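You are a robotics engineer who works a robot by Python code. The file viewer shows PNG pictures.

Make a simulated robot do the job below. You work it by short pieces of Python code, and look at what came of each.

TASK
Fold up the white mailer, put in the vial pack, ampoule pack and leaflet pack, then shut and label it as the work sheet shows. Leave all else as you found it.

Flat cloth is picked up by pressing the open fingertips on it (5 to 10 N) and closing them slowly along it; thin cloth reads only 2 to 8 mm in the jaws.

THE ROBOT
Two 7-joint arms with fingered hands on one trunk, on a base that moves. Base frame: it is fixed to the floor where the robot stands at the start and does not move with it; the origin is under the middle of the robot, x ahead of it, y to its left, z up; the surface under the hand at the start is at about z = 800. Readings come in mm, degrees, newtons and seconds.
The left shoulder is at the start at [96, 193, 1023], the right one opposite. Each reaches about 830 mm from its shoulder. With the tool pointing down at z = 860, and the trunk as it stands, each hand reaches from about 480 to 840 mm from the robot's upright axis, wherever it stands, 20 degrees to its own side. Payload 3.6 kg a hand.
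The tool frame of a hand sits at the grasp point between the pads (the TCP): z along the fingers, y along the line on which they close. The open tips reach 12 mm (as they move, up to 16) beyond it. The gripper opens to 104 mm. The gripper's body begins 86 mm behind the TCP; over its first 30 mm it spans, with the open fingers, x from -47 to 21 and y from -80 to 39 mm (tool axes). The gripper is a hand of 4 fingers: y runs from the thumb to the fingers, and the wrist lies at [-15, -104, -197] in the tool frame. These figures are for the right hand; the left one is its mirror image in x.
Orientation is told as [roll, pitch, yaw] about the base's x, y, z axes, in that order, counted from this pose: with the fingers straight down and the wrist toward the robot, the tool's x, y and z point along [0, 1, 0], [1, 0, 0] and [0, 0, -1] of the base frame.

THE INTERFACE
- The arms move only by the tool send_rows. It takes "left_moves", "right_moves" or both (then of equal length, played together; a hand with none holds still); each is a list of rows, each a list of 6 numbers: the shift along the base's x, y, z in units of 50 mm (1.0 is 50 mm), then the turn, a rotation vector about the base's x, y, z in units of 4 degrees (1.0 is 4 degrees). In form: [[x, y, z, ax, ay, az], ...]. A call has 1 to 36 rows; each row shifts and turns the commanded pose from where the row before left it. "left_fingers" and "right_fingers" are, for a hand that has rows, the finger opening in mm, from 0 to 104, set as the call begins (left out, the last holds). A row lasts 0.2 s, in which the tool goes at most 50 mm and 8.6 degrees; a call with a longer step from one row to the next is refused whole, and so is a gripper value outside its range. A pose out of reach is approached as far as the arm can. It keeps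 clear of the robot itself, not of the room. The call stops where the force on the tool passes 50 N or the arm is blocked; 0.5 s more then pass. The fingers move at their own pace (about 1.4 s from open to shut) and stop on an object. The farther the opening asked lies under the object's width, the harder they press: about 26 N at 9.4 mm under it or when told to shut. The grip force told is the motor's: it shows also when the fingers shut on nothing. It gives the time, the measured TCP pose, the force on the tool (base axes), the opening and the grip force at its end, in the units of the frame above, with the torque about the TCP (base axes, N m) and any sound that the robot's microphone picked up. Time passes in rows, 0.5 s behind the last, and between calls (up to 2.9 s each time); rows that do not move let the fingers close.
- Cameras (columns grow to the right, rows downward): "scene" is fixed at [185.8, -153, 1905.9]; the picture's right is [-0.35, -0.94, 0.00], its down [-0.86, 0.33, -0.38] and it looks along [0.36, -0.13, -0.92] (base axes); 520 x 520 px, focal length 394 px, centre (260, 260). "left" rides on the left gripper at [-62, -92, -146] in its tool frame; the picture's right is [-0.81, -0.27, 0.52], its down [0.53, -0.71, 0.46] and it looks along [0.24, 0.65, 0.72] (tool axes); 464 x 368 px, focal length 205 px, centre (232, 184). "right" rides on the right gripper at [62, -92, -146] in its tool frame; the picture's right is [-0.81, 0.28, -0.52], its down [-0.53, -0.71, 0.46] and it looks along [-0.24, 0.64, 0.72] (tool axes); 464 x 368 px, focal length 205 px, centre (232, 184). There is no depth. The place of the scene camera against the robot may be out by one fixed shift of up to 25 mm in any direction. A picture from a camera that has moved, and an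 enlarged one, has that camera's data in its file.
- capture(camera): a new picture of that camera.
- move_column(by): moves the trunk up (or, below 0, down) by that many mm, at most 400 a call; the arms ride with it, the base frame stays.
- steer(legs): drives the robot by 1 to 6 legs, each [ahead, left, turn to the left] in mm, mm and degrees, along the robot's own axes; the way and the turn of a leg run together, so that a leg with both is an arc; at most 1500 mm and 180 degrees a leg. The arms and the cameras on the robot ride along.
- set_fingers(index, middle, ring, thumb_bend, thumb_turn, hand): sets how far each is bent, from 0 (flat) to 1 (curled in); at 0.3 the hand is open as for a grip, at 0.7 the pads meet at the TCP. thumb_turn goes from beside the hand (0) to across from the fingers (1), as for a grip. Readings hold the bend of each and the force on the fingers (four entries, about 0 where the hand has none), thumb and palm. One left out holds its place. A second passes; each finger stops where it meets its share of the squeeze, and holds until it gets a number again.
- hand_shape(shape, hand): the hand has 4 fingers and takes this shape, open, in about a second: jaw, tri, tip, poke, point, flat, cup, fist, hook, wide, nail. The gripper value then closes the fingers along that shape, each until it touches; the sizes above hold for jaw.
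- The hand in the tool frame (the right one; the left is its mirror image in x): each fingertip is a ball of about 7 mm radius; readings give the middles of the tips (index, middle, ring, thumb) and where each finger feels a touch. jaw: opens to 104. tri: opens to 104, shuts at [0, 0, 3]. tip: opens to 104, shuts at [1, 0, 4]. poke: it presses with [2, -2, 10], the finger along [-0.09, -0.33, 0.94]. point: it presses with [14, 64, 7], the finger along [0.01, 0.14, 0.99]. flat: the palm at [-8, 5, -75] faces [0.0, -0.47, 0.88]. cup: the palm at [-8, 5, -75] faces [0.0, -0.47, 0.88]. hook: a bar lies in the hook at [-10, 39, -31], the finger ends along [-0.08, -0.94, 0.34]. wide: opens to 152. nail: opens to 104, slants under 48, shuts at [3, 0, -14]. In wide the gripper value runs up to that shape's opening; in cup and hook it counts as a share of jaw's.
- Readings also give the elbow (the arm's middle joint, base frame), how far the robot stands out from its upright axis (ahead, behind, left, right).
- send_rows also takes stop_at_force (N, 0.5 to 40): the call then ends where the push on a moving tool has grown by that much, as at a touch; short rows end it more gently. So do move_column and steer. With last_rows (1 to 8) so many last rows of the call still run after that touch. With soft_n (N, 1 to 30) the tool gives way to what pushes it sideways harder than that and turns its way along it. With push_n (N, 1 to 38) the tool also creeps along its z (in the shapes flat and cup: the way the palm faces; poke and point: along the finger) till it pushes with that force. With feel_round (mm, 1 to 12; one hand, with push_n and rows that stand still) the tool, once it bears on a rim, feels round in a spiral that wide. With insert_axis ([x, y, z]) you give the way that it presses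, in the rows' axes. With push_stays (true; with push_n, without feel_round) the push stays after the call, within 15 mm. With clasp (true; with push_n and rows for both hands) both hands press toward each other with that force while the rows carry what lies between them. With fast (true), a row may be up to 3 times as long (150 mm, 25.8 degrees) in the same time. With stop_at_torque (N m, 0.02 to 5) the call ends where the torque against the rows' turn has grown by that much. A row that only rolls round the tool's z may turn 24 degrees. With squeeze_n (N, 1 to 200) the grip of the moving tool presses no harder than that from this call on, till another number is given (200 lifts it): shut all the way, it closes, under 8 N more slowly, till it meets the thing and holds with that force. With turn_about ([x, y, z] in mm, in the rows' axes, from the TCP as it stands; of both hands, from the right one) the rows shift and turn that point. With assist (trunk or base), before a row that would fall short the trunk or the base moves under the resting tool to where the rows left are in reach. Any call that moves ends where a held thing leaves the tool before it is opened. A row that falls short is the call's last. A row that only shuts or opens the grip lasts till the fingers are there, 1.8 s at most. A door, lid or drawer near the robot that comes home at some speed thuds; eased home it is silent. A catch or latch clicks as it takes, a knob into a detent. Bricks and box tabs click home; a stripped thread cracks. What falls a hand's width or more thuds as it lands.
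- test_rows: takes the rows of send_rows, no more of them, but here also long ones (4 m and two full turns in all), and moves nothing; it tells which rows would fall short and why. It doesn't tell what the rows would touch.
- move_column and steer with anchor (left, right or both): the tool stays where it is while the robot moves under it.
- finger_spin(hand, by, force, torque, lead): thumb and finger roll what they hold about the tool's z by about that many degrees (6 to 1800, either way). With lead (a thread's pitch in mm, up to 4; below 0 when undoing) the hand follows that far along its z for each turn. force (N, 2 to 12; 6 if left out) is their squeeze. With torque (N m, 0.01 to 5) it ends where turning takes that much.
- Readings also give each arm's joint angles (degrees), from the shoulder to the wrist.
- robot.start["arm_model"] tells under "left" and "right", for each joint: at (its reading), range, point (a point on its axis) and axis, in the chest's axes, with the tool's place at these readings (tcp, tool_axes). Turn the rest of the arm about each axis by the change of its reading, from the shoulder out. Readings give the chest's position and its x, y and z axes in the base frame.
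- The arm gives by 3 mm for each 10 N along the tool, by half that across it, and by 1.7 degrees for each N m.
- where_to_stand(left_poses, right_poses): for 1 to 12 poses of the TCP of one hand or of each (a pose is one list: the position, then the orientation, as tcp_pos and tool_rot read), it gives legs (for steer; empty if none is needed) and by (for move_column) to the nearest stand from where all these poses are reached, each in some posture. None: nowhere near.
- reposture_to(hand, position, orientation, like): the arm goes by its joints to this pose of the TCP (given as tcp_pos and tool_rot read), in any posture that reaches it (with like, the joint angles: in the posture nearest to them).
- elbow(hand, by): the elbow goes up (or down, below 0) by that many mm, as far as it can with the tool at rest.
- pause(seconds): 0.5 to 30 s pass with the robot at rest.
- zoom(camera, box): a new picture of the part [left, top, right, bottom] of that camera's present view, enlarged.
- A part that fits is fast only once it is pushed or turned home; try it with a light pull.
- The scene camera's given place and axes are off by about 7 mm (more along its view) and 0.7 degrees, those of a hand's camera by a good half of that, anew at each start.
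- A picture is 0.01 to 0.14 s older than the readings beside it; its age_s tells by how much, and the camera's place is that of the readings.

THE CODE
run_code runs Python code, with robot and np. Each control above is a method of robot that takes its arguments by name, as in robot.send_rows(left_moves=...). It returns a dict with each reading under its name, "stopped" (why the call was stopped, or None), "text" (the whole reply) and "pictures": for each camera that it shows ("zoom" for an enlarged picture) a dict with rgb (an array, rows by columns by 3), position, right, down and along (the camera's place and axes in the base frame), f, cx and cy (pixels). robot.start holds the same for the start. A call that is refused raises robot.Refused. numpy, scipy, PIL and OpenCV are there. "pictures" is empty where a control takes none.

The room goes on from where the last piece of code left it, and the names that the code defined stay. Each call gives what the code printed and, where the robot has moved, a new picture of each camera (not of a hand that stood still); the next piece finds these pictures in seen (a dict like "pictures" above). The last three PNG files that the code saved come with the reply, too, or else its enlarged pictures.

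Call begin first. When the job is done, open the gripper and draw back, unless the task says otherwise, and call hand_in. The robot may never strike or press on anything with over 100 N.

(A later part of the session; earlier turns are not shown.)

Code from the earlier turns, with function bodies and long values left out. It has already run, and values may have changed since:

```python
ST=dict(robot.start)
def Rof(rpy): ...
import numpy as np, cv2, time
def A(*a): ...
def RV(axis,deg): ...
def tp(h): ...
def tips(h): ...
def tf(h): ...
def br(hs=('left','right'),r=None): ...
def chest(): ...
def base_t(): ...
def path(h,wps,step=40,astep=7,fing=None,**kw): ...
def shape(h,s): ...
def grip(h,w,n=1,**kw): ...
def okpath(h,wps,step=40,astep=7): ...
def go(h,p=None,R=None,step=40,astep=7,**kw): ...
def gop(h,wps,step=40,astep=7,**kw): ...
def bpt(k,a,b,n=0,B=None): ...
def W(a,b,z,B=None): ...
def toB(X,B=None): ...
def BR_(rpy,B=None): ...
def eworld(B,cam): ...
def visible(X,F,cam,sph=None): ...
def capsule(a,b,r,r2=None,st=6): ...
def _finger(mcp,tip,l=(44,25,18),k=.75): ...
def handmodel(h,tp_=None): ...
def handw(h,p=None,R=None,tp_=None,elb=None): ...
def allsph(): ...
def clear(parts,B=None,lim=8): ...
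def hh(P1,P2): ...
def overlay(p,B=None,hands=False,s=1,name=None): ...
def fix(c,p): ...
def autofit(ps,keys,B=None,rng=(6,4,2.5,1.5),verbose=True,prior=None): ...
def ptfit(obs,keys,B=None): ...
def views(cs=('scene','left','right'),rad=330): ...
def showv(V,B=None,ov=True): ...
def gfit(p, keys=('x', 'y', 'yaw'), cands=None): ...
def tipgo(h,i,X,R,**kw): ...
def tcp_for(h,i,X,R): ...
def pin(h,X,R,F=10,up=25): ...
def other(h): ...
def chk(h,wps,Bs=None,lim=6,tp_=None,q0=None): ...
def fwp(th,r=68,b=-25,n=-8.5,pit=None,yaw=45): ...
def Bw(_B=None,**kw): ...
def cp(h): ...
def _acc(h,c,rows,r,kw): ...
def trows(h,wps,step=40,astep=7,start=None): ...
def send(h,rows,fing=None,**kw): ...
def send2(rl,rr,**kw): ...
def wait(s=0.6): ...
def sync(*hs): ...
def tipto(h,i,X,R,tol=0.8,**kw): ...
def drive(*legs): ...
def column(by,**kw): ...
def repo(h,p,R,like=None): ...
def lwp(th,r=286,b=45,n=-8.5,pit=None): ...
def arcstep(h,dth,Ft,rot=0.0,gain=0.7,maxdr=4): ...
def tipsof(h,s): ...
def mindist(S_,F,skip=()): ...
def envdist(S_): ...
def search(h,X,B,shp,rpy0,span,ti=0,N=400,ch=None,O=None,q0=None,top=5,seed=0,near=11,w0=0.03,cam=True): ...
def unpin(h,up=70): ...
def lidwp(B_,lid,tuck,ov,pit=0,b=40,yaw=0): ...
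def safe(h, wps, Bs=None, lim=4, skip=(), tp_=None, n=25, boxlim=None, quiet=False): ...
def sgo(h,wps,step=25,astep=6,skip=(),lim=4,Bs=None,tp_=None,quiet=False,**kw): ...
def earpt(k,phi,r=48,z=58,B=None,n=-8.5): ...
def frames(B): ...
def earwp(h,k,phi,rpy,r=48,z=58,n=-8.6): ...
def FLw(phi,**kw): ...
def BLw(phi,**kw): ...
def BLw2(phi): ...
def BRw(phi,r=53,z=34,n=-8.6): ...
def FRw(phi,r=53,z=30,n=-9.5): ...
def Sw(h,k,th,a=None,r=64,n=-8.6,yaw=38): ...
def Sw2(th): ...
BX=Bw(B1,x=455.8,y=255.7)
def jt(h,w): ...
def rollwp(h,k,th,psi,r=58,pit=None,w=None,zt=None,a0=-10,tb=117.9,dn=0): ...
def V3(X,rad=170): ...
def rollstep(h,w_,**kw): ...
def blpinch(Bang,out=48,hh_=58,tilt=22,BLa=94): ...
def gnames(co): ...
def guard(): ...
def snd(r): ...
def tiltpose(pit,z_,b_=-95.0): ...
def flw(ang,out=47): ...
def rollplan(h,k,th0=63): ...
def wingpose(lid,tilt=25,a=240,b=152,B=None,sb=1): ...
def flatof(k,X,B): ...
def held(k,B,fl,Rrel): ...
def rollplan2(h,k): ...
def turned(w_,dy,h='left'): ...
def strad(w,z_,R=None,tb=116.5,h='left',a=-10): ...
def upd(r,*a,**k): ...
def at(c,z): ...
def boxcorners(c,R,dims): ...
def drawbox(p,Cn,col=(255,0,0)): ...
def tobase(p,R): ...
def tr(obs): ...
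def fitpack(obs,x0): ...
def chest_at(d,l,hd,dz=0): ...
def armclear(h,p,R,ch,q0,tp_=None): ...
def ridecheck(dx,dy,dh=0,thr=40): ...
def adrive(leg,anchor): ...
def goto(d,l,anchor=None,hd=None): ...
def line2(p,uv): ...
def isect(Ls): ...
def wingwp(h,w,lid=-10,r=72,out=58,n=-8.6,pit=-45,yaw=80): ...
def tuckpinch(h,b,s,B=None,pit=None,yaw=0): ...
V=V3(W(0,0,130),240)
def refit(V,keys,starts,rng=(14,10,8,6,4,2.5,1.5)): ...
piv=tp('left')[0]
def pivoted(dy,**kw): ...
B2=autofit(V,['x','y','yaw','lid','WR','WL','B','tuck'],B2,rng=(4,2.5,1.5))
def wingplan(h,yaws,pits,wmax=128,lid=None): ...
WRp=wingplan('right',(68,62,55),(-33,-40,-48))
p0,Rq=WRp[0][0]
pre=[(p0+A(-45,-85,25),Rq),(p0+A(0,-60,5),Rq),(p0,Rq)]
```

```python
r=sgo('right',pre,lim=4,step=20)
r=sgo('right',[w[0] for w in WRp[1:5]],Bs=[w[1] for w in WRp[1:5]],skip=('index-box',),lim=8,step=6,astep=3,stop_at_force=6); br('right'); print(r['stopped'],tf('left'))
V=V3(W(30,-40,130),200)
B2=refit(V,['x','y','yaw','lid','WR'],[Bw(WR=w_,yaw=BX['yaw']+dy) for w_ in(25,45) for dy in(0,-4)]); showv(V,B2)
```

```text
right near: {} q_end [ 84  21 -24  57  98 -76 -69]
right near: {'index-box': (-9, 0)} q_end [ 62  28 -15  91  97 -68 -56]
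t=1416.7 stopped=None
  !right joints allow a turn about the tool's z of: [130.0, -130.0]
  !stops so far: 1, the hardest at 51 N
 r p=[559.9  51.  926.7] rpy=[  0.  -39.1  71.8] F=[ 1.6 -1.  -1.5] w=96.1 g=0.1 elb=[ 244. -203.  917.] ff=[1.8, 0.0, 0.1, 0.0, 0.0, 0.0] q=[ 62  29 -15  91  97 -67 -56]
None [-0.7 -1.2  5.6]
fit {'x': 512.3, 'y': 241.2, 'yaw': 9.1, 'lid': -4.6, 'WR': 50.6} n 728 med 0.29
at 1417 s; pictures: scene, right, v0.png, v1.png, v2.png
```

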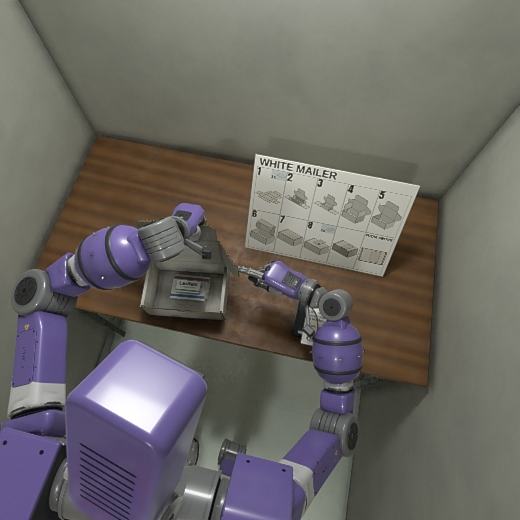

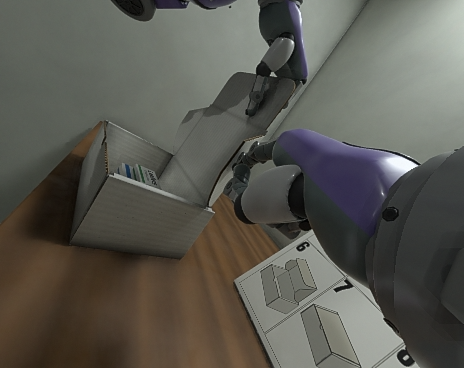

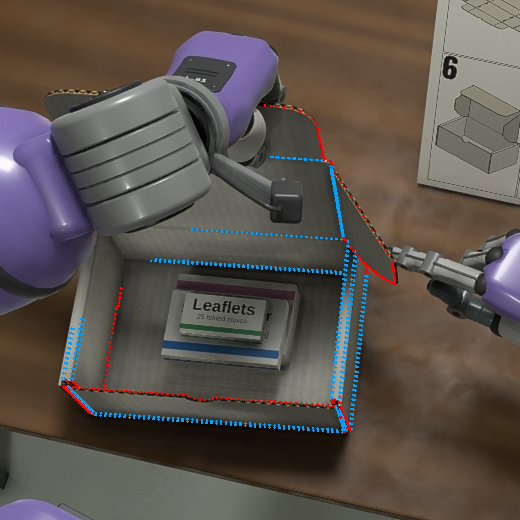

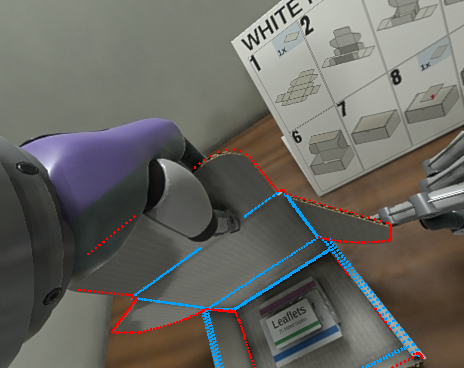

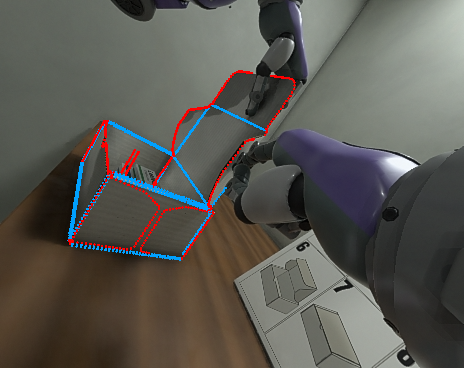

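```python
BX.update({k:B2[k] for k in ['x','y','yaw','lid']})
WRp=wingplan('right',(68,62,55),(-33,-40,-48))
r=sgo('right',[w[0] for w in WRp[5:]],Bs=[w[1] for w in WRp[5:]],skip=('index-box',),lim=8,step=6,astep=3,stop_at_force=6); br('right'); print(r['stopped'],tf('left'))
V=V3(W(30,-40,130),200)
B2=refit(V,['x','y','yaw','lid','WR'],[Bw(WR=w_,yaw=BX['yaw']+dy) for w_ in(115,128) for dy in(0,3)]); showv(V,B2)
wait(1.0)
r=gop('right',[w[0] for w in WRp[8:4:-1]],step=6,astep=3); wait(2.0)
V=V3(W(30,-40,130),200)
B2=refit(V,['x','y','yaw','lid','WR'],[Bw(WR=w_,yaw=BX['yaw']+dy) for w_ in(85,95,105) for dy in(0,3)])
```

```text
right near: {'index-box': (0, 0)} q_end [ 51  21 -18 104  86 -49 -50]
t=1420.8 stopped=None
  !right joints allow a turn about the tool's z of: [90.0, -170.0]
  !stops so far: 1, the hardest at 51 N
 r p=[535.5 130.7 918.6] rpy=[ -0.2 -48.5  64.5] F=[-1.4 -1.2 -0.1] w=0.0 g=0.1 elb=[ 201. -167.  871.] ff=[1.8, 0.0, 0.0, 0.0, 0.0, 0.1] q=[ 50  21 -17 104  87 -50 -51]
None [0.8 0.2 6.3]
fit {'x': 512.1, 'y': 242.0, 'yaw': 9.2, 'lid': -4.5, 'WR': 126.5} n 670 med 0.41
fit {'x': 512.3, 'y': 241.7, 'yaw': 9.5, 'lid': -5.1, 'WR': 88.2} n 766 med 0.39
at 1427 s; pictures: scene, right, v0.png, v1.png, v2.png
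```

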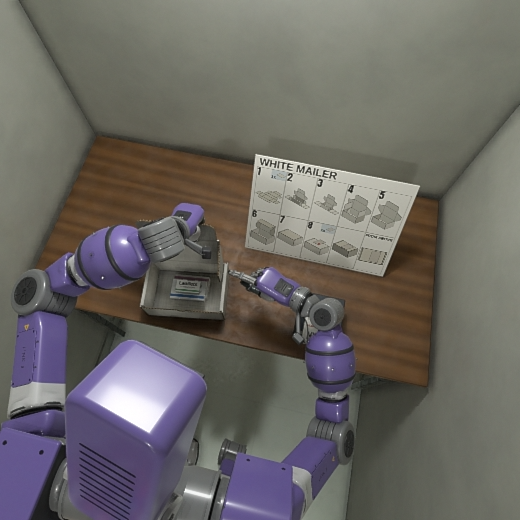

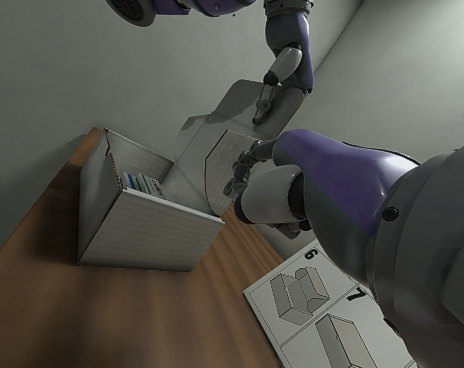

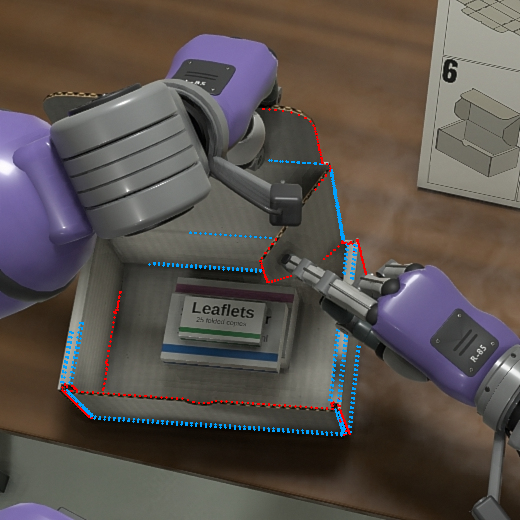

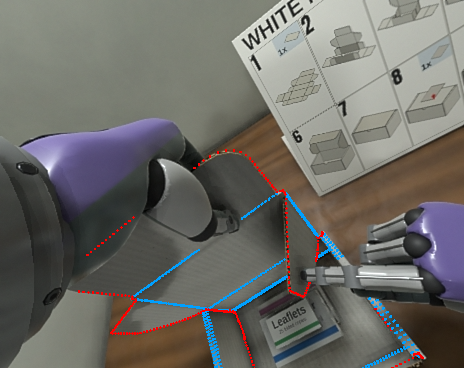

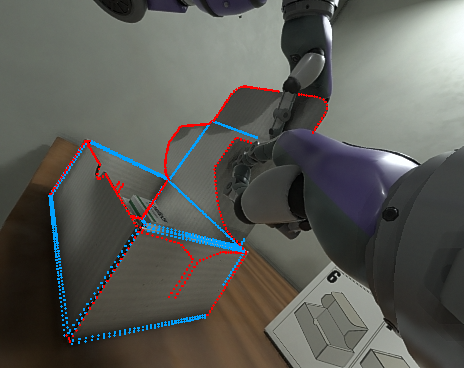

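```python
BX.update({k:B2[k] for k in ['x','y','yaw','lid','WR']})
WRp=wingplan('right',(68,62,55),(-33,-40,-48)); ex=[wingwp('right',w_,lid=BX['lid'],out=58,yaw=52,pit=-48) for w_ in (135,141)]
seq=WRp[6:]+ex
r=sgo('right',[w[0] for w in seq],Bs=[w[1] for w in seq],skip=('index-box',),lim=6,step=6,astep=3,stop_at_force=6); br('right'); print(r['stopped'],tf('left'))
V=V3(W(30,-40,130),200)
B2=refit(V,['x','y','yaw','lid','WR'],[Bw(WR=w_) for w_ in(130,140)])
r=gop('right',[w[0] for w in WRp[9:4:-1]],step=6,astep=3); wait(2.0)
V=V3(W(30,-40,130),200)
B2=refit(V,['x','y','yaw','lid','WR'],[Bw(WR=w_) for w_ in(90,98,106)]); showv(V,B2)
```

```text
right near: {'index-box': (1, 5)} q_end [ 51  20 -19 105  81 -46 -46]
t=1430.6 stopped=None
  !right joints allow a turn about the tool's z of: [80.0, -170.0]
  !stops so far: 1, the hardest at 51 N
 r p=[541.5 143.5 920. ] rpy=[ -0.1 -48.5  61.8] F=[-0.5 -2.2  0. ] w=96.0 g=0.1 elb=[ 201. -155.  869.] ff=[2.2, 0.1, 0.0, 0.0, 0.0, 0.0] q=[ 50  20 -19 105  82 -47 -47]
None [ 1.3 -0.6  4.8]
fit {'x': 512.1, 'y': 241.7, 'yaw': 9.3, 'lid': -5.0, 'WR': 141.1} n 659 med 0.41
fit {'x': 512.0, 'y': 241.8, 'yaw': 9.3, 'lid': -4.6, 'WR': 98.0} n 766 med 0.35
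at 1436 s; pictures: scene, right, v0.png, v1.png, v2.png
```

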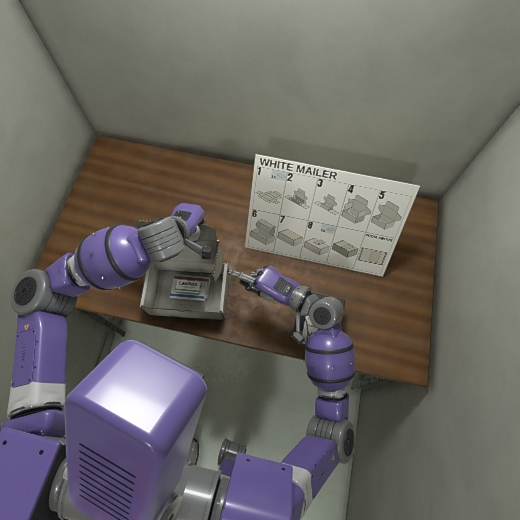

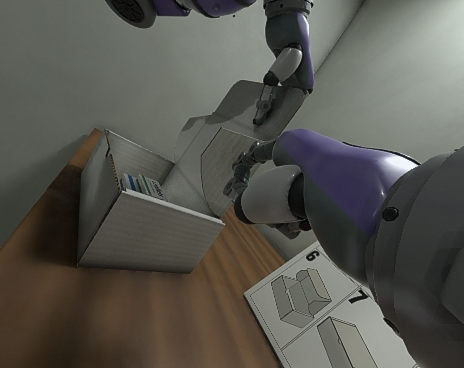

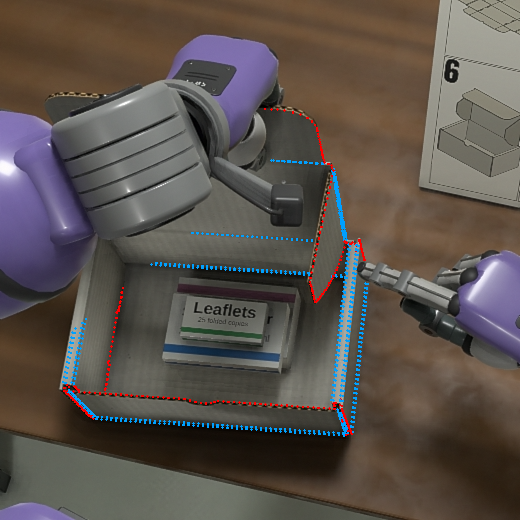

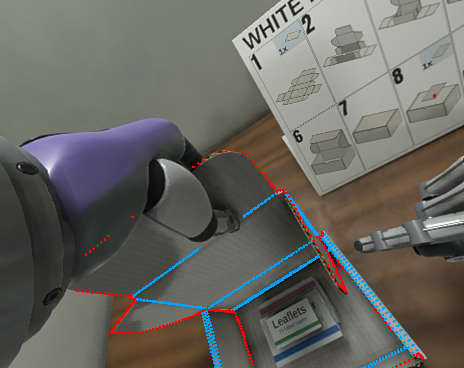

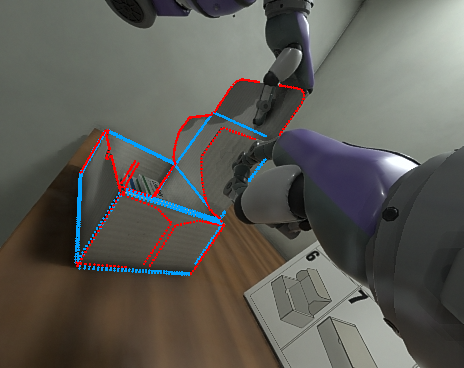

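```python
BX.update({k:B2[k] for k in ['x','y','yaw','lid','WR']})
p_,R_=cp('right'); r=sgo('right',[(p_+A(-20,-60,50),R_),(A(490,-30,1090),Rof([0,-20,45]))],lim=3); shape('right','jaw'); grip('right',44,1)
sync('left'); r=grip('left',44,2,squeeze_n=200); sync('left'); p_,R_=tp('left')
r=go('left',p_+A(0,0,90),R_,step=15)
r=sgo('left',[(A(500,400,1130),Rof([0,-10,-20])),(A(470,500,1050),Rof([0,-25,-45]))],lim=6); br('left'); shape('left','point')
V=V3(W(0,0,130),240)
B2=refit(V,['x','y','yaw','lid','WR','WL','tuck'],[BX]); BX.update(B2)
w_=tuckpinch('right',46,19,pit=0); chk('right',[(w_[0]+A(0,0,85),w_[1]),w_],tp_=jt('right',44))
```

```text
right near: {} q_end [ 80  53 -16 122  82 -78   7]
left near: {} q_end [ 98  96 -61 102 140 -51 -54]
t=1450.3 stopped=None
  !left joints allow a turn about the tool's z of: [140.0, -40.0]
  !stops so far: 1, the hardest at 51 N
 l p=[ 468.   501.3 1048.2] rpy=[  0.2 -24.7 -45. ] F=[ 1.  -0.4 -0.2] w=44.1 g=0.2 elb=[  62.  634. 1164.] ff=[0.0, 0.0, 0.1, 0.1, 0.1, 0.0] q=[ 86  98 -51 102 142 -49 -56]
fit {'x': 512.0, 'y': 242.0, 'yaw': 9.1, 'lid': -4.1, 'WR': 97.6, 'WL': -0.9, 'tuck': -0.3} n 1012 med 0.32
0 err0 [128 -14 -58  57  47 -97  50] elb [ 365.   38. 1192.] {} (156, 'thumb', 'index')
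1 err0 [119  -9 -66  67  45 -93  57] elb [ 376.   17. 1140.] {} (122, 'cam', 'index')
at 1452 s; pictures: scene, right, left, 2374_zoom.png
```

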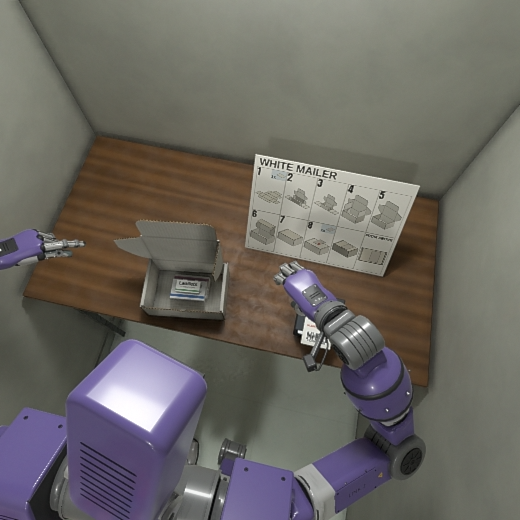

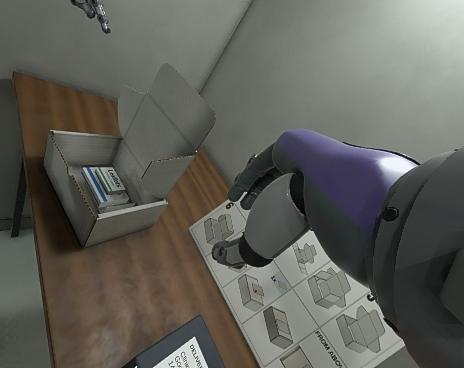

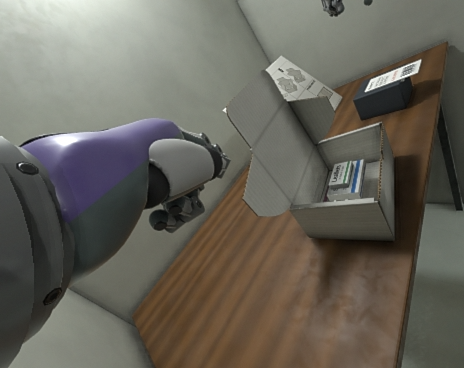

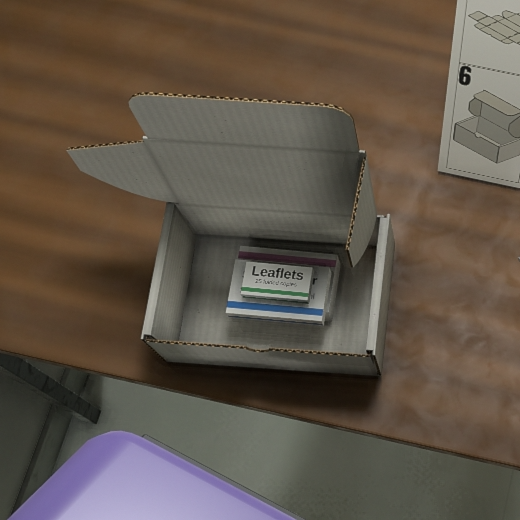

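```python
r=sgo('left',[(A(560,520,1000),Rof([0,-28,-50]))],lim=6); br('left')
r=sgo('right',[(W(-10,-150,335),BR_([0,-10,15])),(W(40,0,338),BR_([0,-3,3])),(w_[0]+A(0,0,88),w_[1])],lim=6,step=25)
r=go('right',*w_,step=10,stop_at_force=3); print(r['stopped'],toB(tips('right')),ST['right_finger forces'])
r=grip('right',0,2,squeeze_n=20); sync('right')
r=send('right',[[0.]*6]*8,push_n=6,push_stays=True); br('right')
V=V3(W(0,30,130),240); piv=tp('right')[0]
B2=refit(V,['x','y','yaw','lid','tuck'],[pivoted(dy) for dy in (0,-2,-4,-6,-8)])
B2=autofit(V,['x','y','yaw','lid','WR','WL','B','tuck'],B2,rng=(4,2.5,1.5)); showv(V,B2)
```

```text
left near: {'wrist-env': (6, 0), 'fore-env': (3, 0)} q_end [ 87  73 -47  73 135 -63 -66]
Traceback (most recent call last):
  File "code223", line 1, in <module>
    r=sgo('left',[(A(560,520,1000),Rof([0,-28,-50]))],lim=6); br('left')
  File "code66", line 23, in sgo
    assert safe(h,wps,Bs,lim,skip,tp_,quiet=quiet),'too near'
           ~~~~^^^^^^^^^^^^^^^^^^^^^^^^^^^^^^^^^^^
AssertionError: too near
at 1452 s; pictures: none, as the robot has not moved
```

```python
r=sgo('right',[(W(-10,-150,335),BR_([0,-10,15])),(W(40,0,338),BR_([0,-3,3])),(w_[0]+A(0,0,88),w_[1])],lim=6,step=25)
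r=go('right',*w_,step=10,stop_at_force=3); print(r['stopped'],toB(tips('right')),ST['right_finger forces'])
r=grip('right',0,2,squeeze_n=20); sync('right')
r=send('right',[[0.]*6]*8,push_n=6,push_stays=True); br('right')
V=V3(W(0,30,130),240); piv=tp('right')[0]
B2=refit(V,['x','y','yaw','lid','tuck'],[pivoted(dy) for dy in (0,-2,-4,-6,-8)])
B2=autofit(V,['x','y','yaw','lid','WR','WL','B','tuck'],B2,rng=(4,2.5,1.5)); showv(V,B2); BX.update(B2)
WLp=wingplan('left',(66,58,52),(-25,-32,-42))+[wingwp('left',w_,lid=BX['lid'],out=58,yaw=48,pit=-42) for w_ in (135,141)]
p0,Rq=WLp[0][0]; pre=[(p0+A(-60,35,90),Rq),(p0+A(5,25,75),Rq),(p0,Rq)]
print(p0,safe('left',pre,lim=4),okpath('left',pre)); chk('left',[w[0] for w in WLp],[w[1] for w in WLp],lim=10)
```

```text
right near: {} q_end [136 -11 -72  56  63 -91  55]
None [[104.6  48.4 239.3]
 [104.1  32.2 239. ]
 [105.7  15.5 243. ]
 [ 46.3  43.  240.2]] [0.0, 0.0, 0.1, 0.1, 0.0, 0.1]
t=1465.1 stopped=None
  !right joints allow a turn about the tool's z of: [30.0, -80.0]
  !stops so far: 1, the hardest at 51 N
 r p=[ 580.2  296.1 1044.4] rpy=[ 0.  -0.4  9.1] F=[-0.6 -2.4  7.3] w=0.0 g=20.0 elb=[ 371.    0. 1211.] ff=[12.4, 4.9, 2.6, 0.0, 19.9, 0.0] q=[133  -5 -89  68  68 -79  67]
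fit {'x': 509.7, 'y': 246.3, 'yaw': 4.6, 'lid': -3.3, 'tuck': 1.5} n 621 med 0.3
fit {'x': 509.4, 'y': 246.4, 'yaw': 4.5, 'lid': -2.1, 'WR': 95.3, 'WL': -0.2, 'B': 90.4, 'tuck': 1.2} n 628 med 0.31
left near: {'thumb-box': (8, 2), 'fore-env': (9, 0)} q_end [ 85  58 -43  62 125 -72 -73]
[587.6 462.9 934.8] True True
0 err0 [ 89  59 -51  62 130 -69 -75] elb [ 230.  581. 1066.] {'index-WL': -8.9} (110, 'index', 'index')
1 err0 [ 85  63 -48  67 131 -69 -75] elb [ 211.  592. 1065.] {'index-WL': -7.4} (114, 'index', 'index')
2 err0 [ 78  68 -45  74 134 -64 -74] elb [ 183.  605. 1066.] {'index-WL': -4.4} (117, 'index', 'index')
3 err0 [ 68  74 -40  84 139 -56 -75] elb [ 149.  618. 1073.] {'index-WL': -0.7} (116, 'index', 'index')
4 err0 [ 57  79 -35  94 146 -46 -78] elb [ 122.  627. 1087.] {'index-WL': -0.3} (113, 'index', 'index')
5 err0 [ 46  83 -29 101 153 -38 -83] elb [ 106.  631. 1097.] {'index-WL': -0.1} (105, 'index', 'thumb')
6 err0 [ 36  82 -21 106 157 -31 -87] elb [  99.  631. 1093.] {'index-WL': 0.2} (95, 'index', 'thumb')
7 err0 [ 31  78 -15 109 151 -28 -83] elb [  96.  627. 1070.] {'index-WL': 0.4} (86, 'index', 'thumb')
8 err0 [ 30  73 -13 110 144 -26 -78] elb [  96.  620. 1046.] {'index-WL': 0.5} (78, 'index', 'thumb')
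9 err0 [ 31  70 -13 111 138 -25 -74] elb [  97.  614. 1027.] {'index-WL': 0.6} (72, 'index', 'thumb')
10 err0 [ 29  70 -14 114 132 -17 -68] elb [  95.  615. 1031.] {'index-WL': 0.7} (68, 'index', 'thumb')
11 err0 [ 32  69 -15 114 128 -18 -65] elb [  99.  613. 1026.] {'index-WL': 0.7} (64, 'index', 'thumb')
at 1465 s; pictures: scene, right, left, v0.png, v1.png, v2.png
```

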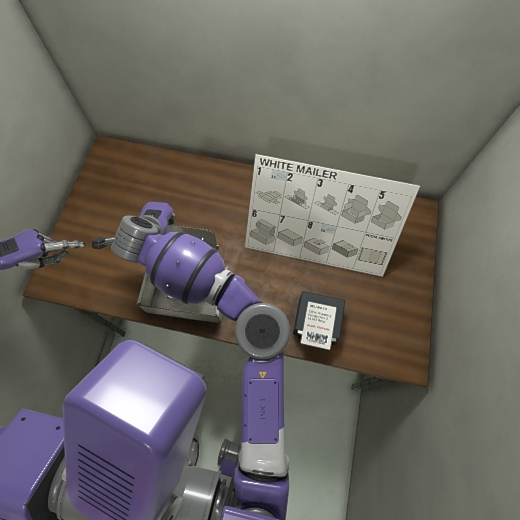

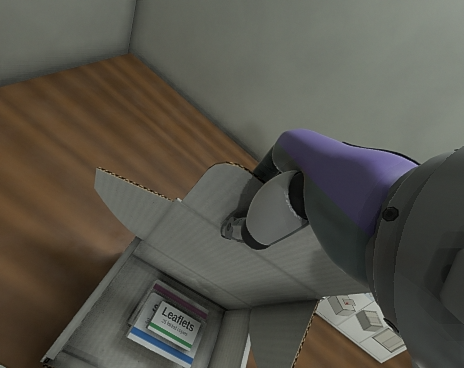

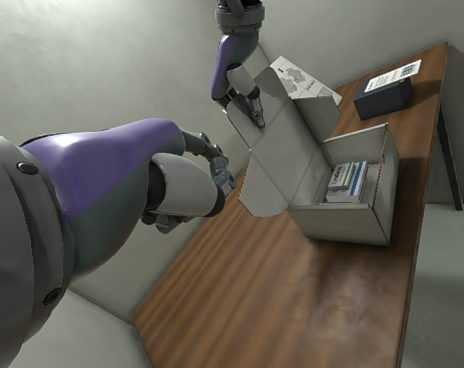

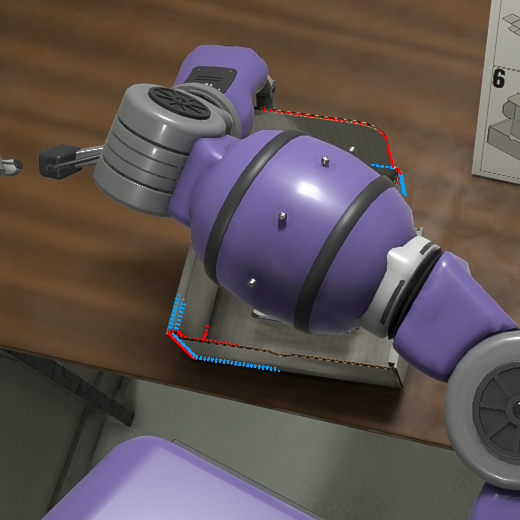

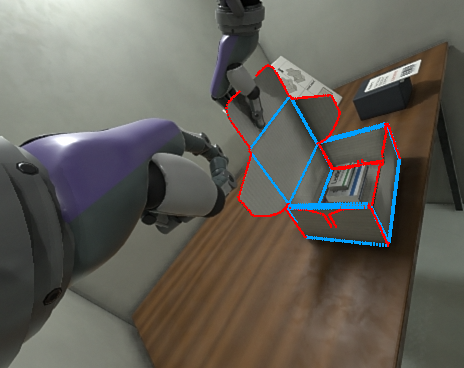

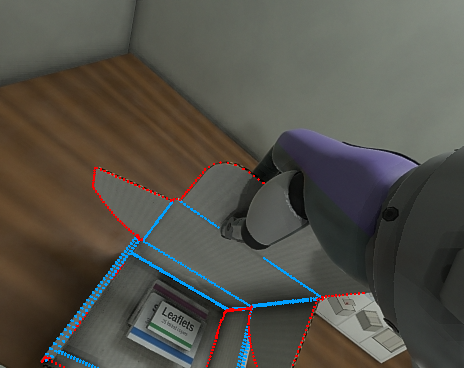

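```python
r=sgo('left',pre,lim=4,step=15); br('left')
r=robot.elbow(hand='left',by=-90); upd(r); sync('left'); br('left')
r=sgo('left',[w[0] for w in WLp[1:5]],Bs=[w[1] for w in WLp[1:5]],skip=('index-box',),lim=8,step=6,astep=3,stop_at_force=6); br('left'); print(r['stopped'],tf('right'))
V=V3(W(30,60,130),200)
B2=refit(V,['x','y','yaw','lid','WL'],[Bw(WL=w_,yaw=BX['yaw']+dy) for w_ in(25,48) for dy in(0,4)]); showv(V,B2)
```

```text
left near: {'thumb-box': (8, 2), 'fore-env': (9, 0)} q_end [ 85  58 -43  62 125 -72 -73]
t=1469.0 stopped=None
  !left joints allow a turn about the tool's z of: [40.0, -50.0]
  !stops so far: 1, the hardest at 51 N
 l p=[586.1 464.7 933.8] rpy=[  0.1 -24.8 -61.3] F=[-0.1 -0.3  0. ] w=95.9 g=0.0 elb=[ 227.  583. 1063.] ff=[0.1, 0.0, 0.0, 0.0, 0.0, 0.1] q=[ 87  60 -49  63 129 -69 -75]
t=1471.4 stopped=None
  !stops so far: 1, the hardest at 51 N
 l p=[586.5 464.4 933.6] rpy=[  0.1 -24.8 -61.4] F=[ 0.4 -0.   0.7] w=95.9 g=0.1 elb=[265. 506. 981.] ff=[0.0, 0.1, 0.1, 0.0, 0.0, 0.1] q=[ 74  35   7  63  82 -96 -67]
left near: {'index-box': (-7, 0)} q_end [ 47  37  20  94  92 -87 -54]
t=1475.5 stopped=None
  !left joints allow a turn about the tool's z of: [130.0, -120.0]
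  !stops so far: 1, the hardest at 51 N
 l p=[506.  443.6 932.7] rpy=[ -0.4 -30.9 -54.4] F=[ 1.8  1.2 -0.2] w=95.9 g=0.1 elb=[180. 500. 911.] ff=[2.0, 0.0, 0.0, 0.1, 0.0, 0.0] q=[ 49  32  24  94  88 -92 -54]
None [ 0.6 -1.2  5.4]
fit {'x': 509.1, 'y': 246.4, 'yaw': 5.8, 'lid': -2.6, 'WL': 49.9} n 642 med 0.34
at 1475 s; pictures: scene, left, v0.png, v1.png, v2.png
```

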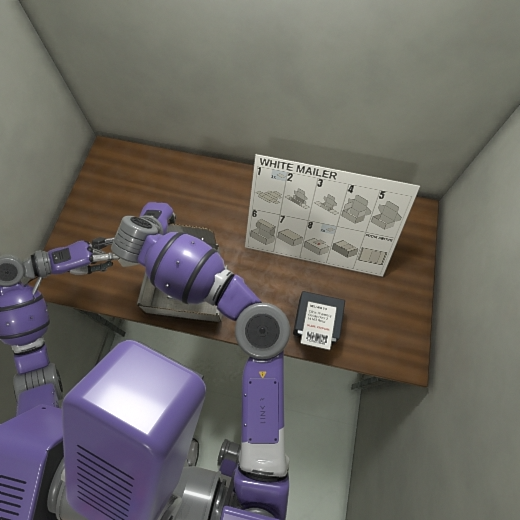

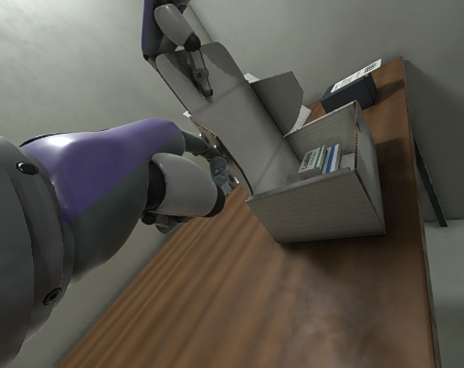

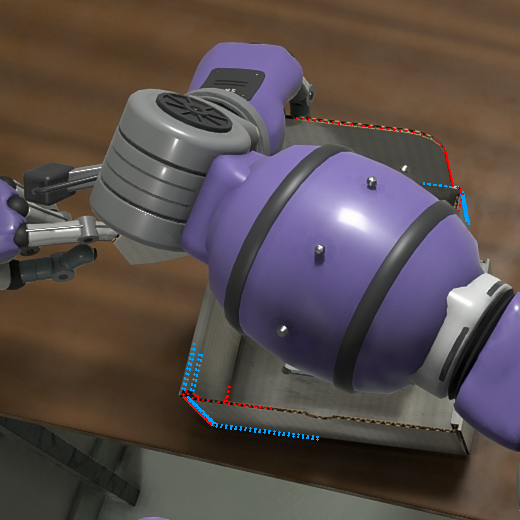

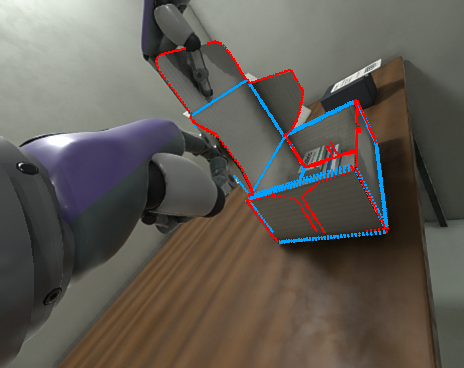

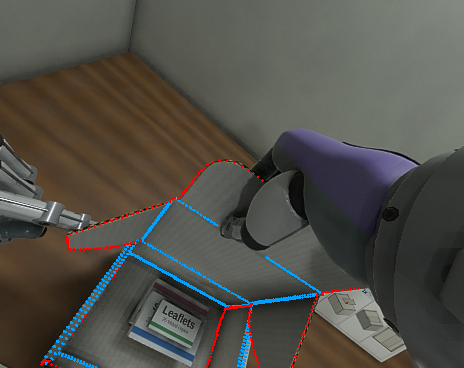

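```python
BX.update({k:B2[k] for k in ['x','y','yaw','lid','WL']})
WLp=wingplan('left',(66,58,52),(-25,-32,-42))+[wingwp('left',w_,lid=BX['lid'],out=58,yaw=48,pit=-42) for w_ in (135,141)]
r=sgo('left',[w[0] for w in WLp[5:]],Bs=[w[1] for w in WLp[5:]],skip=('index-box',),lim=6,step=6,astep=3,stop_at_force=6); br('left'); print(r['stopped'],tf('right'))
V=V3(W(30,60,130),200)
B2=refit(V,['x','y','yaw','lid','WL'],[Bw(WL=w_) for w_ in(130,140)])
r=gop('left',[w[0] for w in WLp[9:4:-1]],step=6,astep=3); wait(2.0)
V=V3(W(30,60,130),200)
B2=refit(V,['x','y','yaw','lid','WL','WR'],[Bw(WL=w_) for w_ in(90,98,106)]); showv(V,B2)
```

```text
left near: {'index-box': (2, 6)} q_end [ 35  18  22 116  78 -70 -46]
t=1480.5 stopped=None
  !left joints allow a turn about the tool's z of: [170.0, -90.0]
  !stops so far: 1, the hardest at 51 N
 l p=[503.7 346.4 923.4] rpy=[  0.2 -42.2 -42.3] F=[-1.7  2.4 -0.2] w=95.9 g=0.1 elb=[130. 407. 848.] ff=[2.1, 0.0, 0.1, 0.0, 0.0, 0.0] q=[ 36  13  25 116  76 -75 -47]
None [0.3 1.  4.8]
fit {'x': 509.5, 'y': 246.8, 'yaw': 5.7, 'lid': -2.6, 'WL': 139.5} n 586 med 0.44
fit {'x': 510.0, 'y': 247.4, 'yaw': 5.9, 'lid': -2.3, 'WL': 98.2, 'WR': 96.5} n 615 med 0.44
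at 1486 s; pictures: scene, left, v0.png, v1.png, v2.png
```

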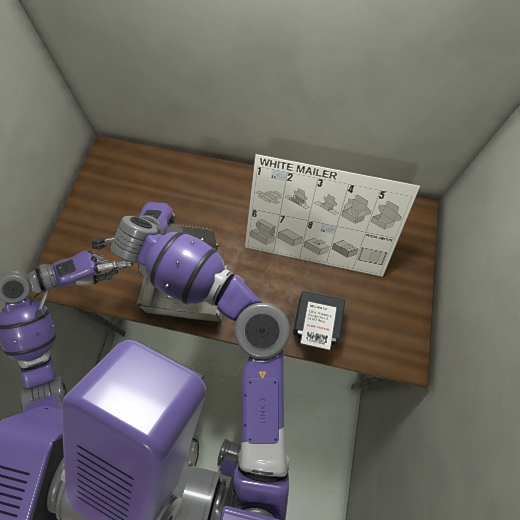

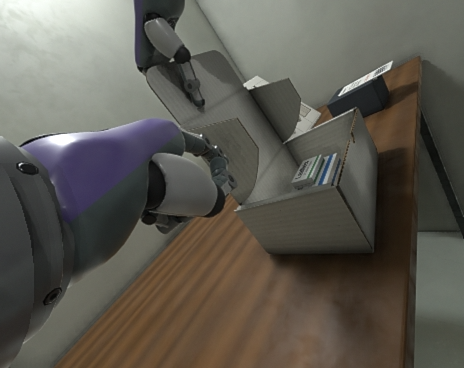

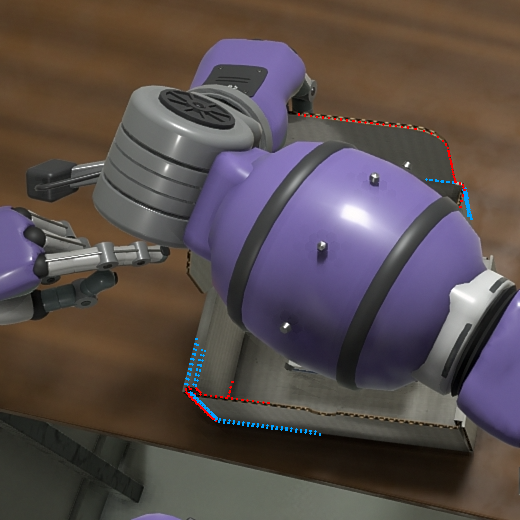

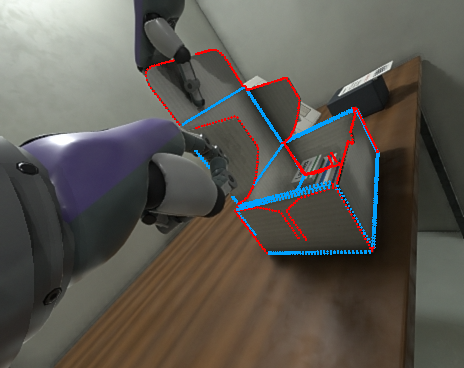

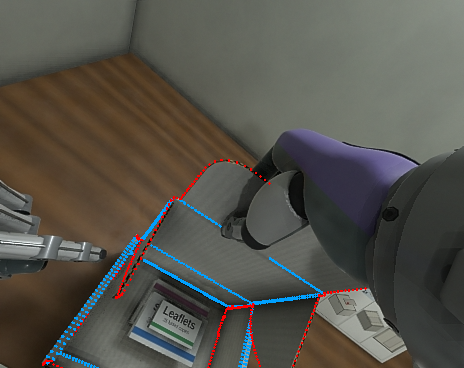

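```python
BX.update({k:B2[k] for k in ['x','y','yaw','lid','WL','WR']})
p_,R_=cp('left'); r=sgo('left',[(p_+A(-15,55,15),R_)],lim=4); br('left')
sync('right'); r=grip('right',36,2,squeeze_n=200); sync('right'); p_,R_=tp('right')
r=go('right',p_+A(0,0,40),R_,step=12)
V=V3(W(30,0,160),220)
B2=refit(V,['x','y','yaw','lid','tuck','WL','WR'],[BX]); BX.update(B2)
def tuckarc(lid,t,lead,b=6,s=60,yaw=4):
    B=Bw(lid=lid,tuck=t); X=bpt('tuck',293+s,b,0,B); return (X,BR_([0,-(B['B']-90+lid+t+lead),0])@np.eye(3)),B
TA=[tuckarc(l_,t_,ld) for l_,t_,ld in ((BX['lid'],BX['tuck'],5),(-3,10,12),(-4,20,13),(-5,32,12),(-6,45,9),(-7,60,4),(-8,75,-2),(-10,90,-8),(-11,100,-12),(-12,108,-15))]
chk('right',[w[0] for w in TA],[w[1] for w in TA],tp_=jt('right',3),lim=10)
```

```text
left near: {} q_end [ 42  36  31  97  94 -91 -53]
t=1487.1 stopped=None
  !left joints allow a turn about the tool's z of: [140.0, -190.0]
  !stops so far: 1, the hardest at 51 N
 l p=[472.7 476.  944.4] rpy=[  0.1 -33.3 -51. ] F=[-0.  -0.5  0.2] w=0.0 g=0.0 elb=[148. 511. 907.] ff=[0.1, 0.1, 0.0, 0.0, 0.1, 0.0] q=[ 43  34  33  98  92 -93 -53]
fit {'x': 510.5, 'y': 247.2, 'yaw': 6.6, 'lid': -0.5, 'tuck': -5.0, 'WL': 95.1, 'WR': 95.2} n 657 med 0.47
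0 err0 [136   0 -86  70  70 -83  65] elb [ 371.  -28. 1231.] {'index-tuck': -2.5, 'middle-tuck': -3.8, 'ring-tuck': -2.3, 'thumb-tuck': -4.1} (194, 'index', 'index')
1 err0 [137   5 -93  93  51 -81  86] elb [ 371.  -59. 1237.] {'index-tuck': -2.1, 'middle-tuck': -3.5, 'ring-tuck': -2.3, 'thumb-tuck': -4.5} (190, 'thumb', 'index')
2 err0 [137   6 -96 101  39 -84  95] elb [ 373.  -64. 1232.] {'index-tuck': -2.1, 'middle-tuck': -3.4, 'ring-tuck': -2.3, 'thumb-tuck': -4.6} (186, 'thumb', 'index')
3 err0 [ 135    6 -101  108   26  -89  103] elb [ 375.  -63. 1223.] {'index-tuck': -2.1, 'middle-tuck': -3.5, 'ring-tuck': -2.3, 'thumb-tuck': -4.5} (181, 'thumb', 'index')
4 err0 [ 133    5 -105  111   14  -96  108] elb [ 379.  -56. 1208.] {'index-tuck': -2.3, 'middle-tuck': -3.6, 'ring-tuck': -2.3, 'thumb-tuck': -4.3} (174, 'thumb', 'index')
5 err0 [ 129    3 -110  113    2 -102  112] elb [ 382.  -46. 1186.] {'index-tuck': -2.6, 'middle-tuck': -3.8, 'ring-tuck': -2.3, 'thumb-tuck': -4.1} (167, 'thumb', 'index')
6 err0 [ 125    1 -115  111  -11 -107  112] elb [ 384.  -38. 1157.] {'index-tuck': -3.0, 'middle-tuck': -4.1, 'ring-tuck': -2.4, 'thumb-tuck': -3.8} (162, 'thumb', 'index')
7 err0 [ 118    1 -117  107  -23 -109  111] elb [ 384.  -36. 1123.] {'index-tuck': -3.5, 'middle-tuck': -4.5, 'ring-tuck': -2.6, 'thumb-tuck': -3.6} (157, 'thumb', 'index')
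8 err0 [ 112    1 -117  103  -34 -109  109] elb [ 380.  -39. 1090.] {'index-tuck': -3.8, 'middle-tuck': -4.7, 'ring-tuck': -2.8, 'thumb-tuck': -3.6} (154, 'thumb', 'index')
9 err0 [ 106    2 -115   99  -43 -106  107] elb [ 373.  -44. 1059.] {'index-tuck': -4.1, 'middle-tuck': -4.9, 'ring-tuck': -2.9, 'thumb-tuck': -3.5} (152, 'thumb', 'index')
at 1492 s; pictures: scene, right, left, 2424_zoom.png
```

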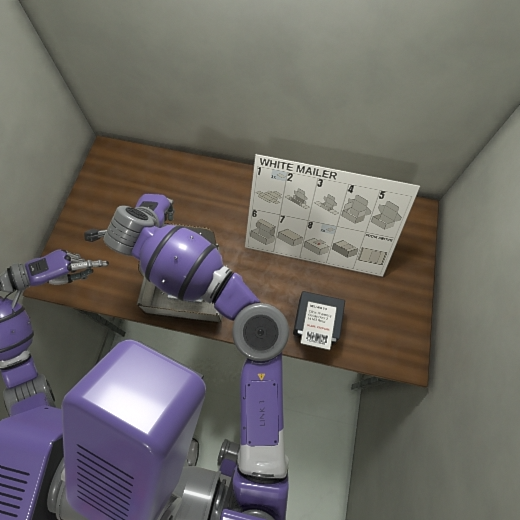

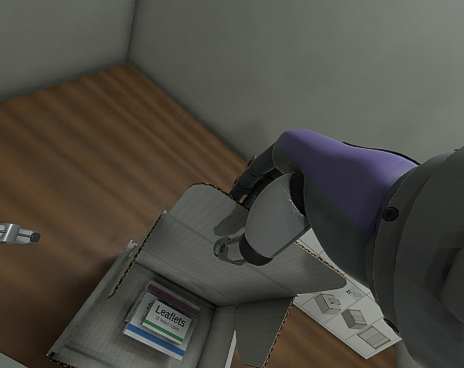

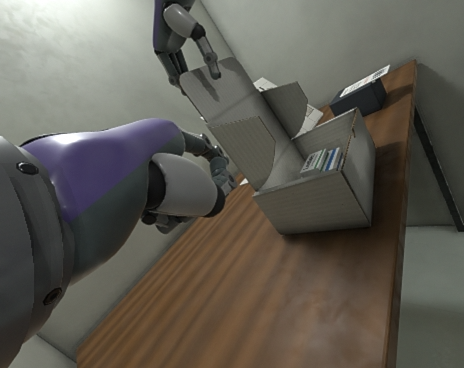

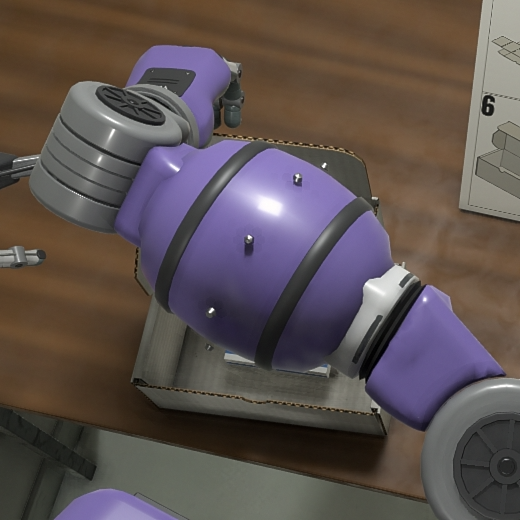

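```python
c0,Rc0=chest(); b0,hd0=base_t()
TA=[tuckarc(l_,t_,ld) for l_,t_,ld in ((BX['lid'],BX['tuck'],5),(-3,10,12),(-4,20,13),(-5,32,12),(-6,45,8),(-7,60,2),(-8,75,-4),(-10,90,-10),(-11,100,-15),(-12,108,-19))]
for st_ in ((-70,135),(-70,165)):
  for q0 in (np.array(ST['right_joint angles']),np.array([110,-5,-50,60,40,-95,45.])):
    q=q0; print(st_)
    for i,w in enumerate(TA):
        q,e,el,dist,cl=armclear('right',*w[0],chest_at(*st_,0),q,jt('right',3))
        if i%3==0: print('  ',i,round(e),round(dist),q.round().astype(int),el.round(),min(cl.values()))
```

```text
(-70, 135)
   0 0 578 [134  -9 -86  44  71 -77  49] [ 297.   21. 1221.] 254
   3 0 452 [ 133    6 -101   94   24  -77   98] [ 310.  -61. 1211.] 251
   6 0 431 [ 122    4 -111  100  -11  -93  111] [ 317.  -54. 1147.] 169
   9 0 469 [ 110    3 -113   89  -36  -95  114] [ 310.  -45. 1077.] 103
(-70, 135)
   0 0 578 [122 -14 -54  44  38 -88  41] [ 301.   39. 1170.] 254
   3 0 452 [108   4 -72  94   4 -84  71] [ 312.  -54. 1085.] 174
   6 0 431 [ 98   8 -86 100 -31 -83  87] [ 296.  -72. 1031.] 136
   9 0 469 [ 92   6 -92  89 -54 -81 100] [280. -64. 995.] 103
(-70, 165)
   0 0 563 [134  -2 -86  53  71 -77  51] [ 305.   14. 1222.] 254
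   3 0 434 [ 132   11 -100   99   23  -78   96] [ 310.  -62. 1204.] 251
   6 0 413 [ 121   10 -110  105  -15  -92  109] [ 316.  -57. 1138.] 169
   9 0 452 [ 108    9 -111   94  -39  -94  112] [ 308.  -48. 1070.] 103
(-70, 165)
   0 0 563 [119  -8 -53  53  38 -91  41] [ 310.   39. 1157.] 254
   3 0 434 [105   9 -70  99   4 -84  68] [ 309.  -50. 1074.] 167
   6 0 413 [ 95  13 -83 105 -33 -81  84] [ 287.  -70. 1017.] 132
   9 0 452 [ 89  12 -88  94 -56 -78  98] [271. -64. 983.] 103
at 1492 s; pictures: none, as the robot has not moved
```

```python
r=goto(-68,140,'both'); br('right'); br('left')
V=V3(W(30,0,160),220)
B2=refit(V,['x','y','yaw','lid','tuck'],[BX]); BX.update(B2)
w_=tuckarc(BX['lid'],BX['tuck'],4)[0]
r=go('right',*w_,step=6,astep=2); print(toB(tips('right')),ST['right_finger forces'])
r=grip('right',0,2,squeeze_n=20); sync('right'); br('right')
V=V3(W(30,0,160),220); piv=tp('right')[0]
B2=refit(V,['x','y','yaw','lid','tuck'],[pivoted(dy,lid=-3,tuck=2) for dy in (0,-2,-4,-6)]); showv(V,B2)
```

```text
base (array([-64.1, 137.6]), 0.3999999999999986) None
t=1495.0 stopped=None
  !stops so far: 1, the hardest at 51 N
 r p=[ 581.5  297.3 1078.5] rpy=[-0.  -0.2  9.1] F=[-0.   0.2  0.8] w=35.8 g=0.1 elb=[ 298.   49. 1214.] ff=[0.1, 0.0, 0.0, 0.1, 0.1, 0.1] q=[134 -13 -84  41  70 -76  47]
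t=1495.0 stopped=None
  !stops so far: 1, the hardest at 51 N
 l p=[475.  476.4 945.3] rpy=[ -0.  -33.3 -51.2] F=[ 0.5  0.1 -0.4] w=0.0 g=0.0 elb=[132. 518. 925.] ff=[0.2, 0.0, 0.0, 0.0, 0.1, 0.0] q=[ 54  34  23  86  88 -90 -56]
fit {'x': 508.1, 'y': 248.3, 'yaw': 6.6, 'lid': -1.1, 'tuck': -4.0} n 632 med 0.49
[[100.7  11.1 280.9]
 [100.4  -5.7 280.6]
 [ 99.5 -23.2 285.2]
 [ 48.6   5.  282.2]] [0.1, 0.0, 0.0, 0.0, 0.0, 0.0]
t=1499.6 stopped=None
  !stops so far: 1, the hardest at 51 N
 r p=[ 582.3  262.2 1087. ] rpy=[-0.1  0.7  6.6] F=[-0.8 -0.1 -0.2] w=0.0 g=19.6 elb=[ 306.   17. 1219.] ff=[14.2, 2.5, 3.0, 0.0, 19.6, 0.0] q=[134  -7 -84  48  69 -79  50]
fit {'x': 507.8, 'y': 250.1, 'yaw': 5.3, 'lid': -0.0, 'tuck': -3.5} n 696 med 0.43
at 1500 s; pictures: scene, right, v0.png, v1.png, v2.png
```

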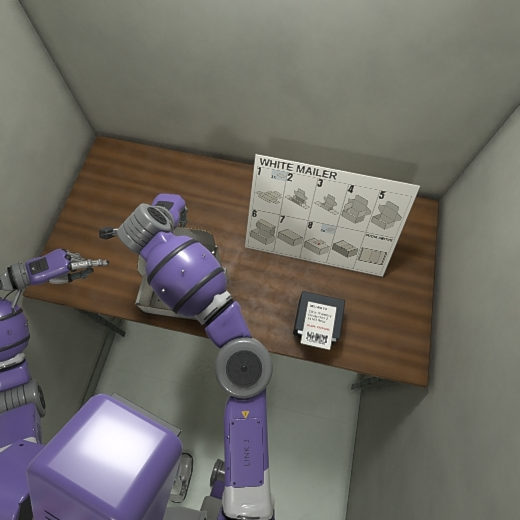

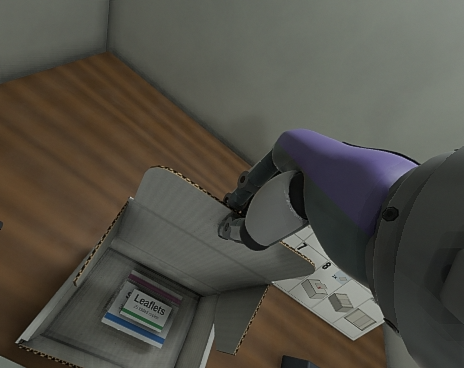

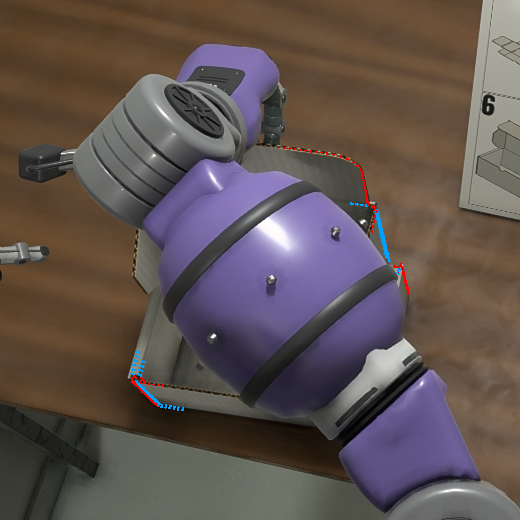

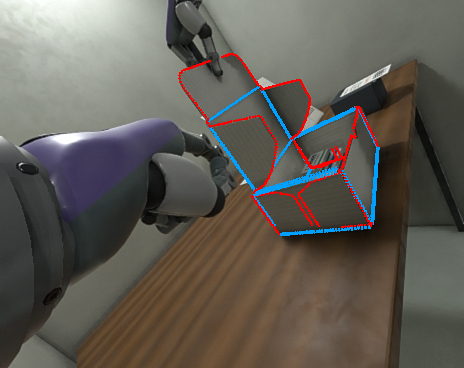

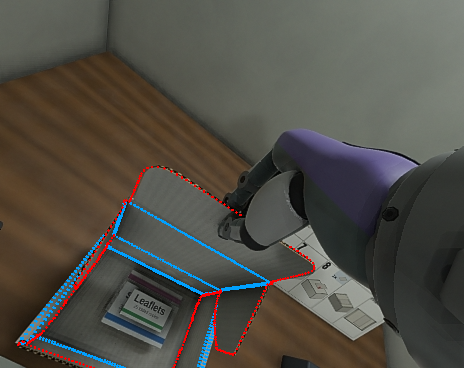

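```python
BX.update(B2)
padl=A(0,0,3.); Xp=tp('right')[0]+tp('right')[1]@padl; flT=flatof('tuck',Xp,BX); print(flT)
def tuckarc2(lid,t,lead,ds=0,dyaw=0):
    B=Bw(lid=lid,tuck=t); X=bpt('tuck',flT[0]+ds,flT[1],0,B); R=BR_([0,-(B['B']-90+lid+t+lead),0]); R=RV(A(0,0,1),dyaw)@R
    return (X-R@padl,R),B
for l_,t_,ld in ((0,5,14),(0,14,18)):
    r=path('right',[tuckarc2(l_,t_,ld,dyaw=1)[0]],step=4,astep=2.5,stop_at_force=12); print(tf('right'),ST['right_finger forces'],r['stopped'])
V=V3(W(30,0,160),220)
B2=refit(V,['x','y','yaw','lid','tuck'],[Bw(lid=l_,tuck=t_) for l_,t_ in((0,14),(4,2),(-2,20))]); showv(V,B2)
```

```text
[351.7   5.1  -4. ]
[-0.1 -2.   3. ] [12.1, 2.6, 4.5, 0.1, 19.7, 0.1] None
[-0.3 -0.8  0.9] [14.9, 2.0, 4.8, 0.1, 22.3, 0.0] None
fit {'x': 510.3, 'y': 250.4, 'yaw': 3.4, 'lid': 3.0, 'tuck': 9.5} n 602 med 0.49
at 1503 s; pictures: scene, right, v0.png, v1.png, v2.png
```

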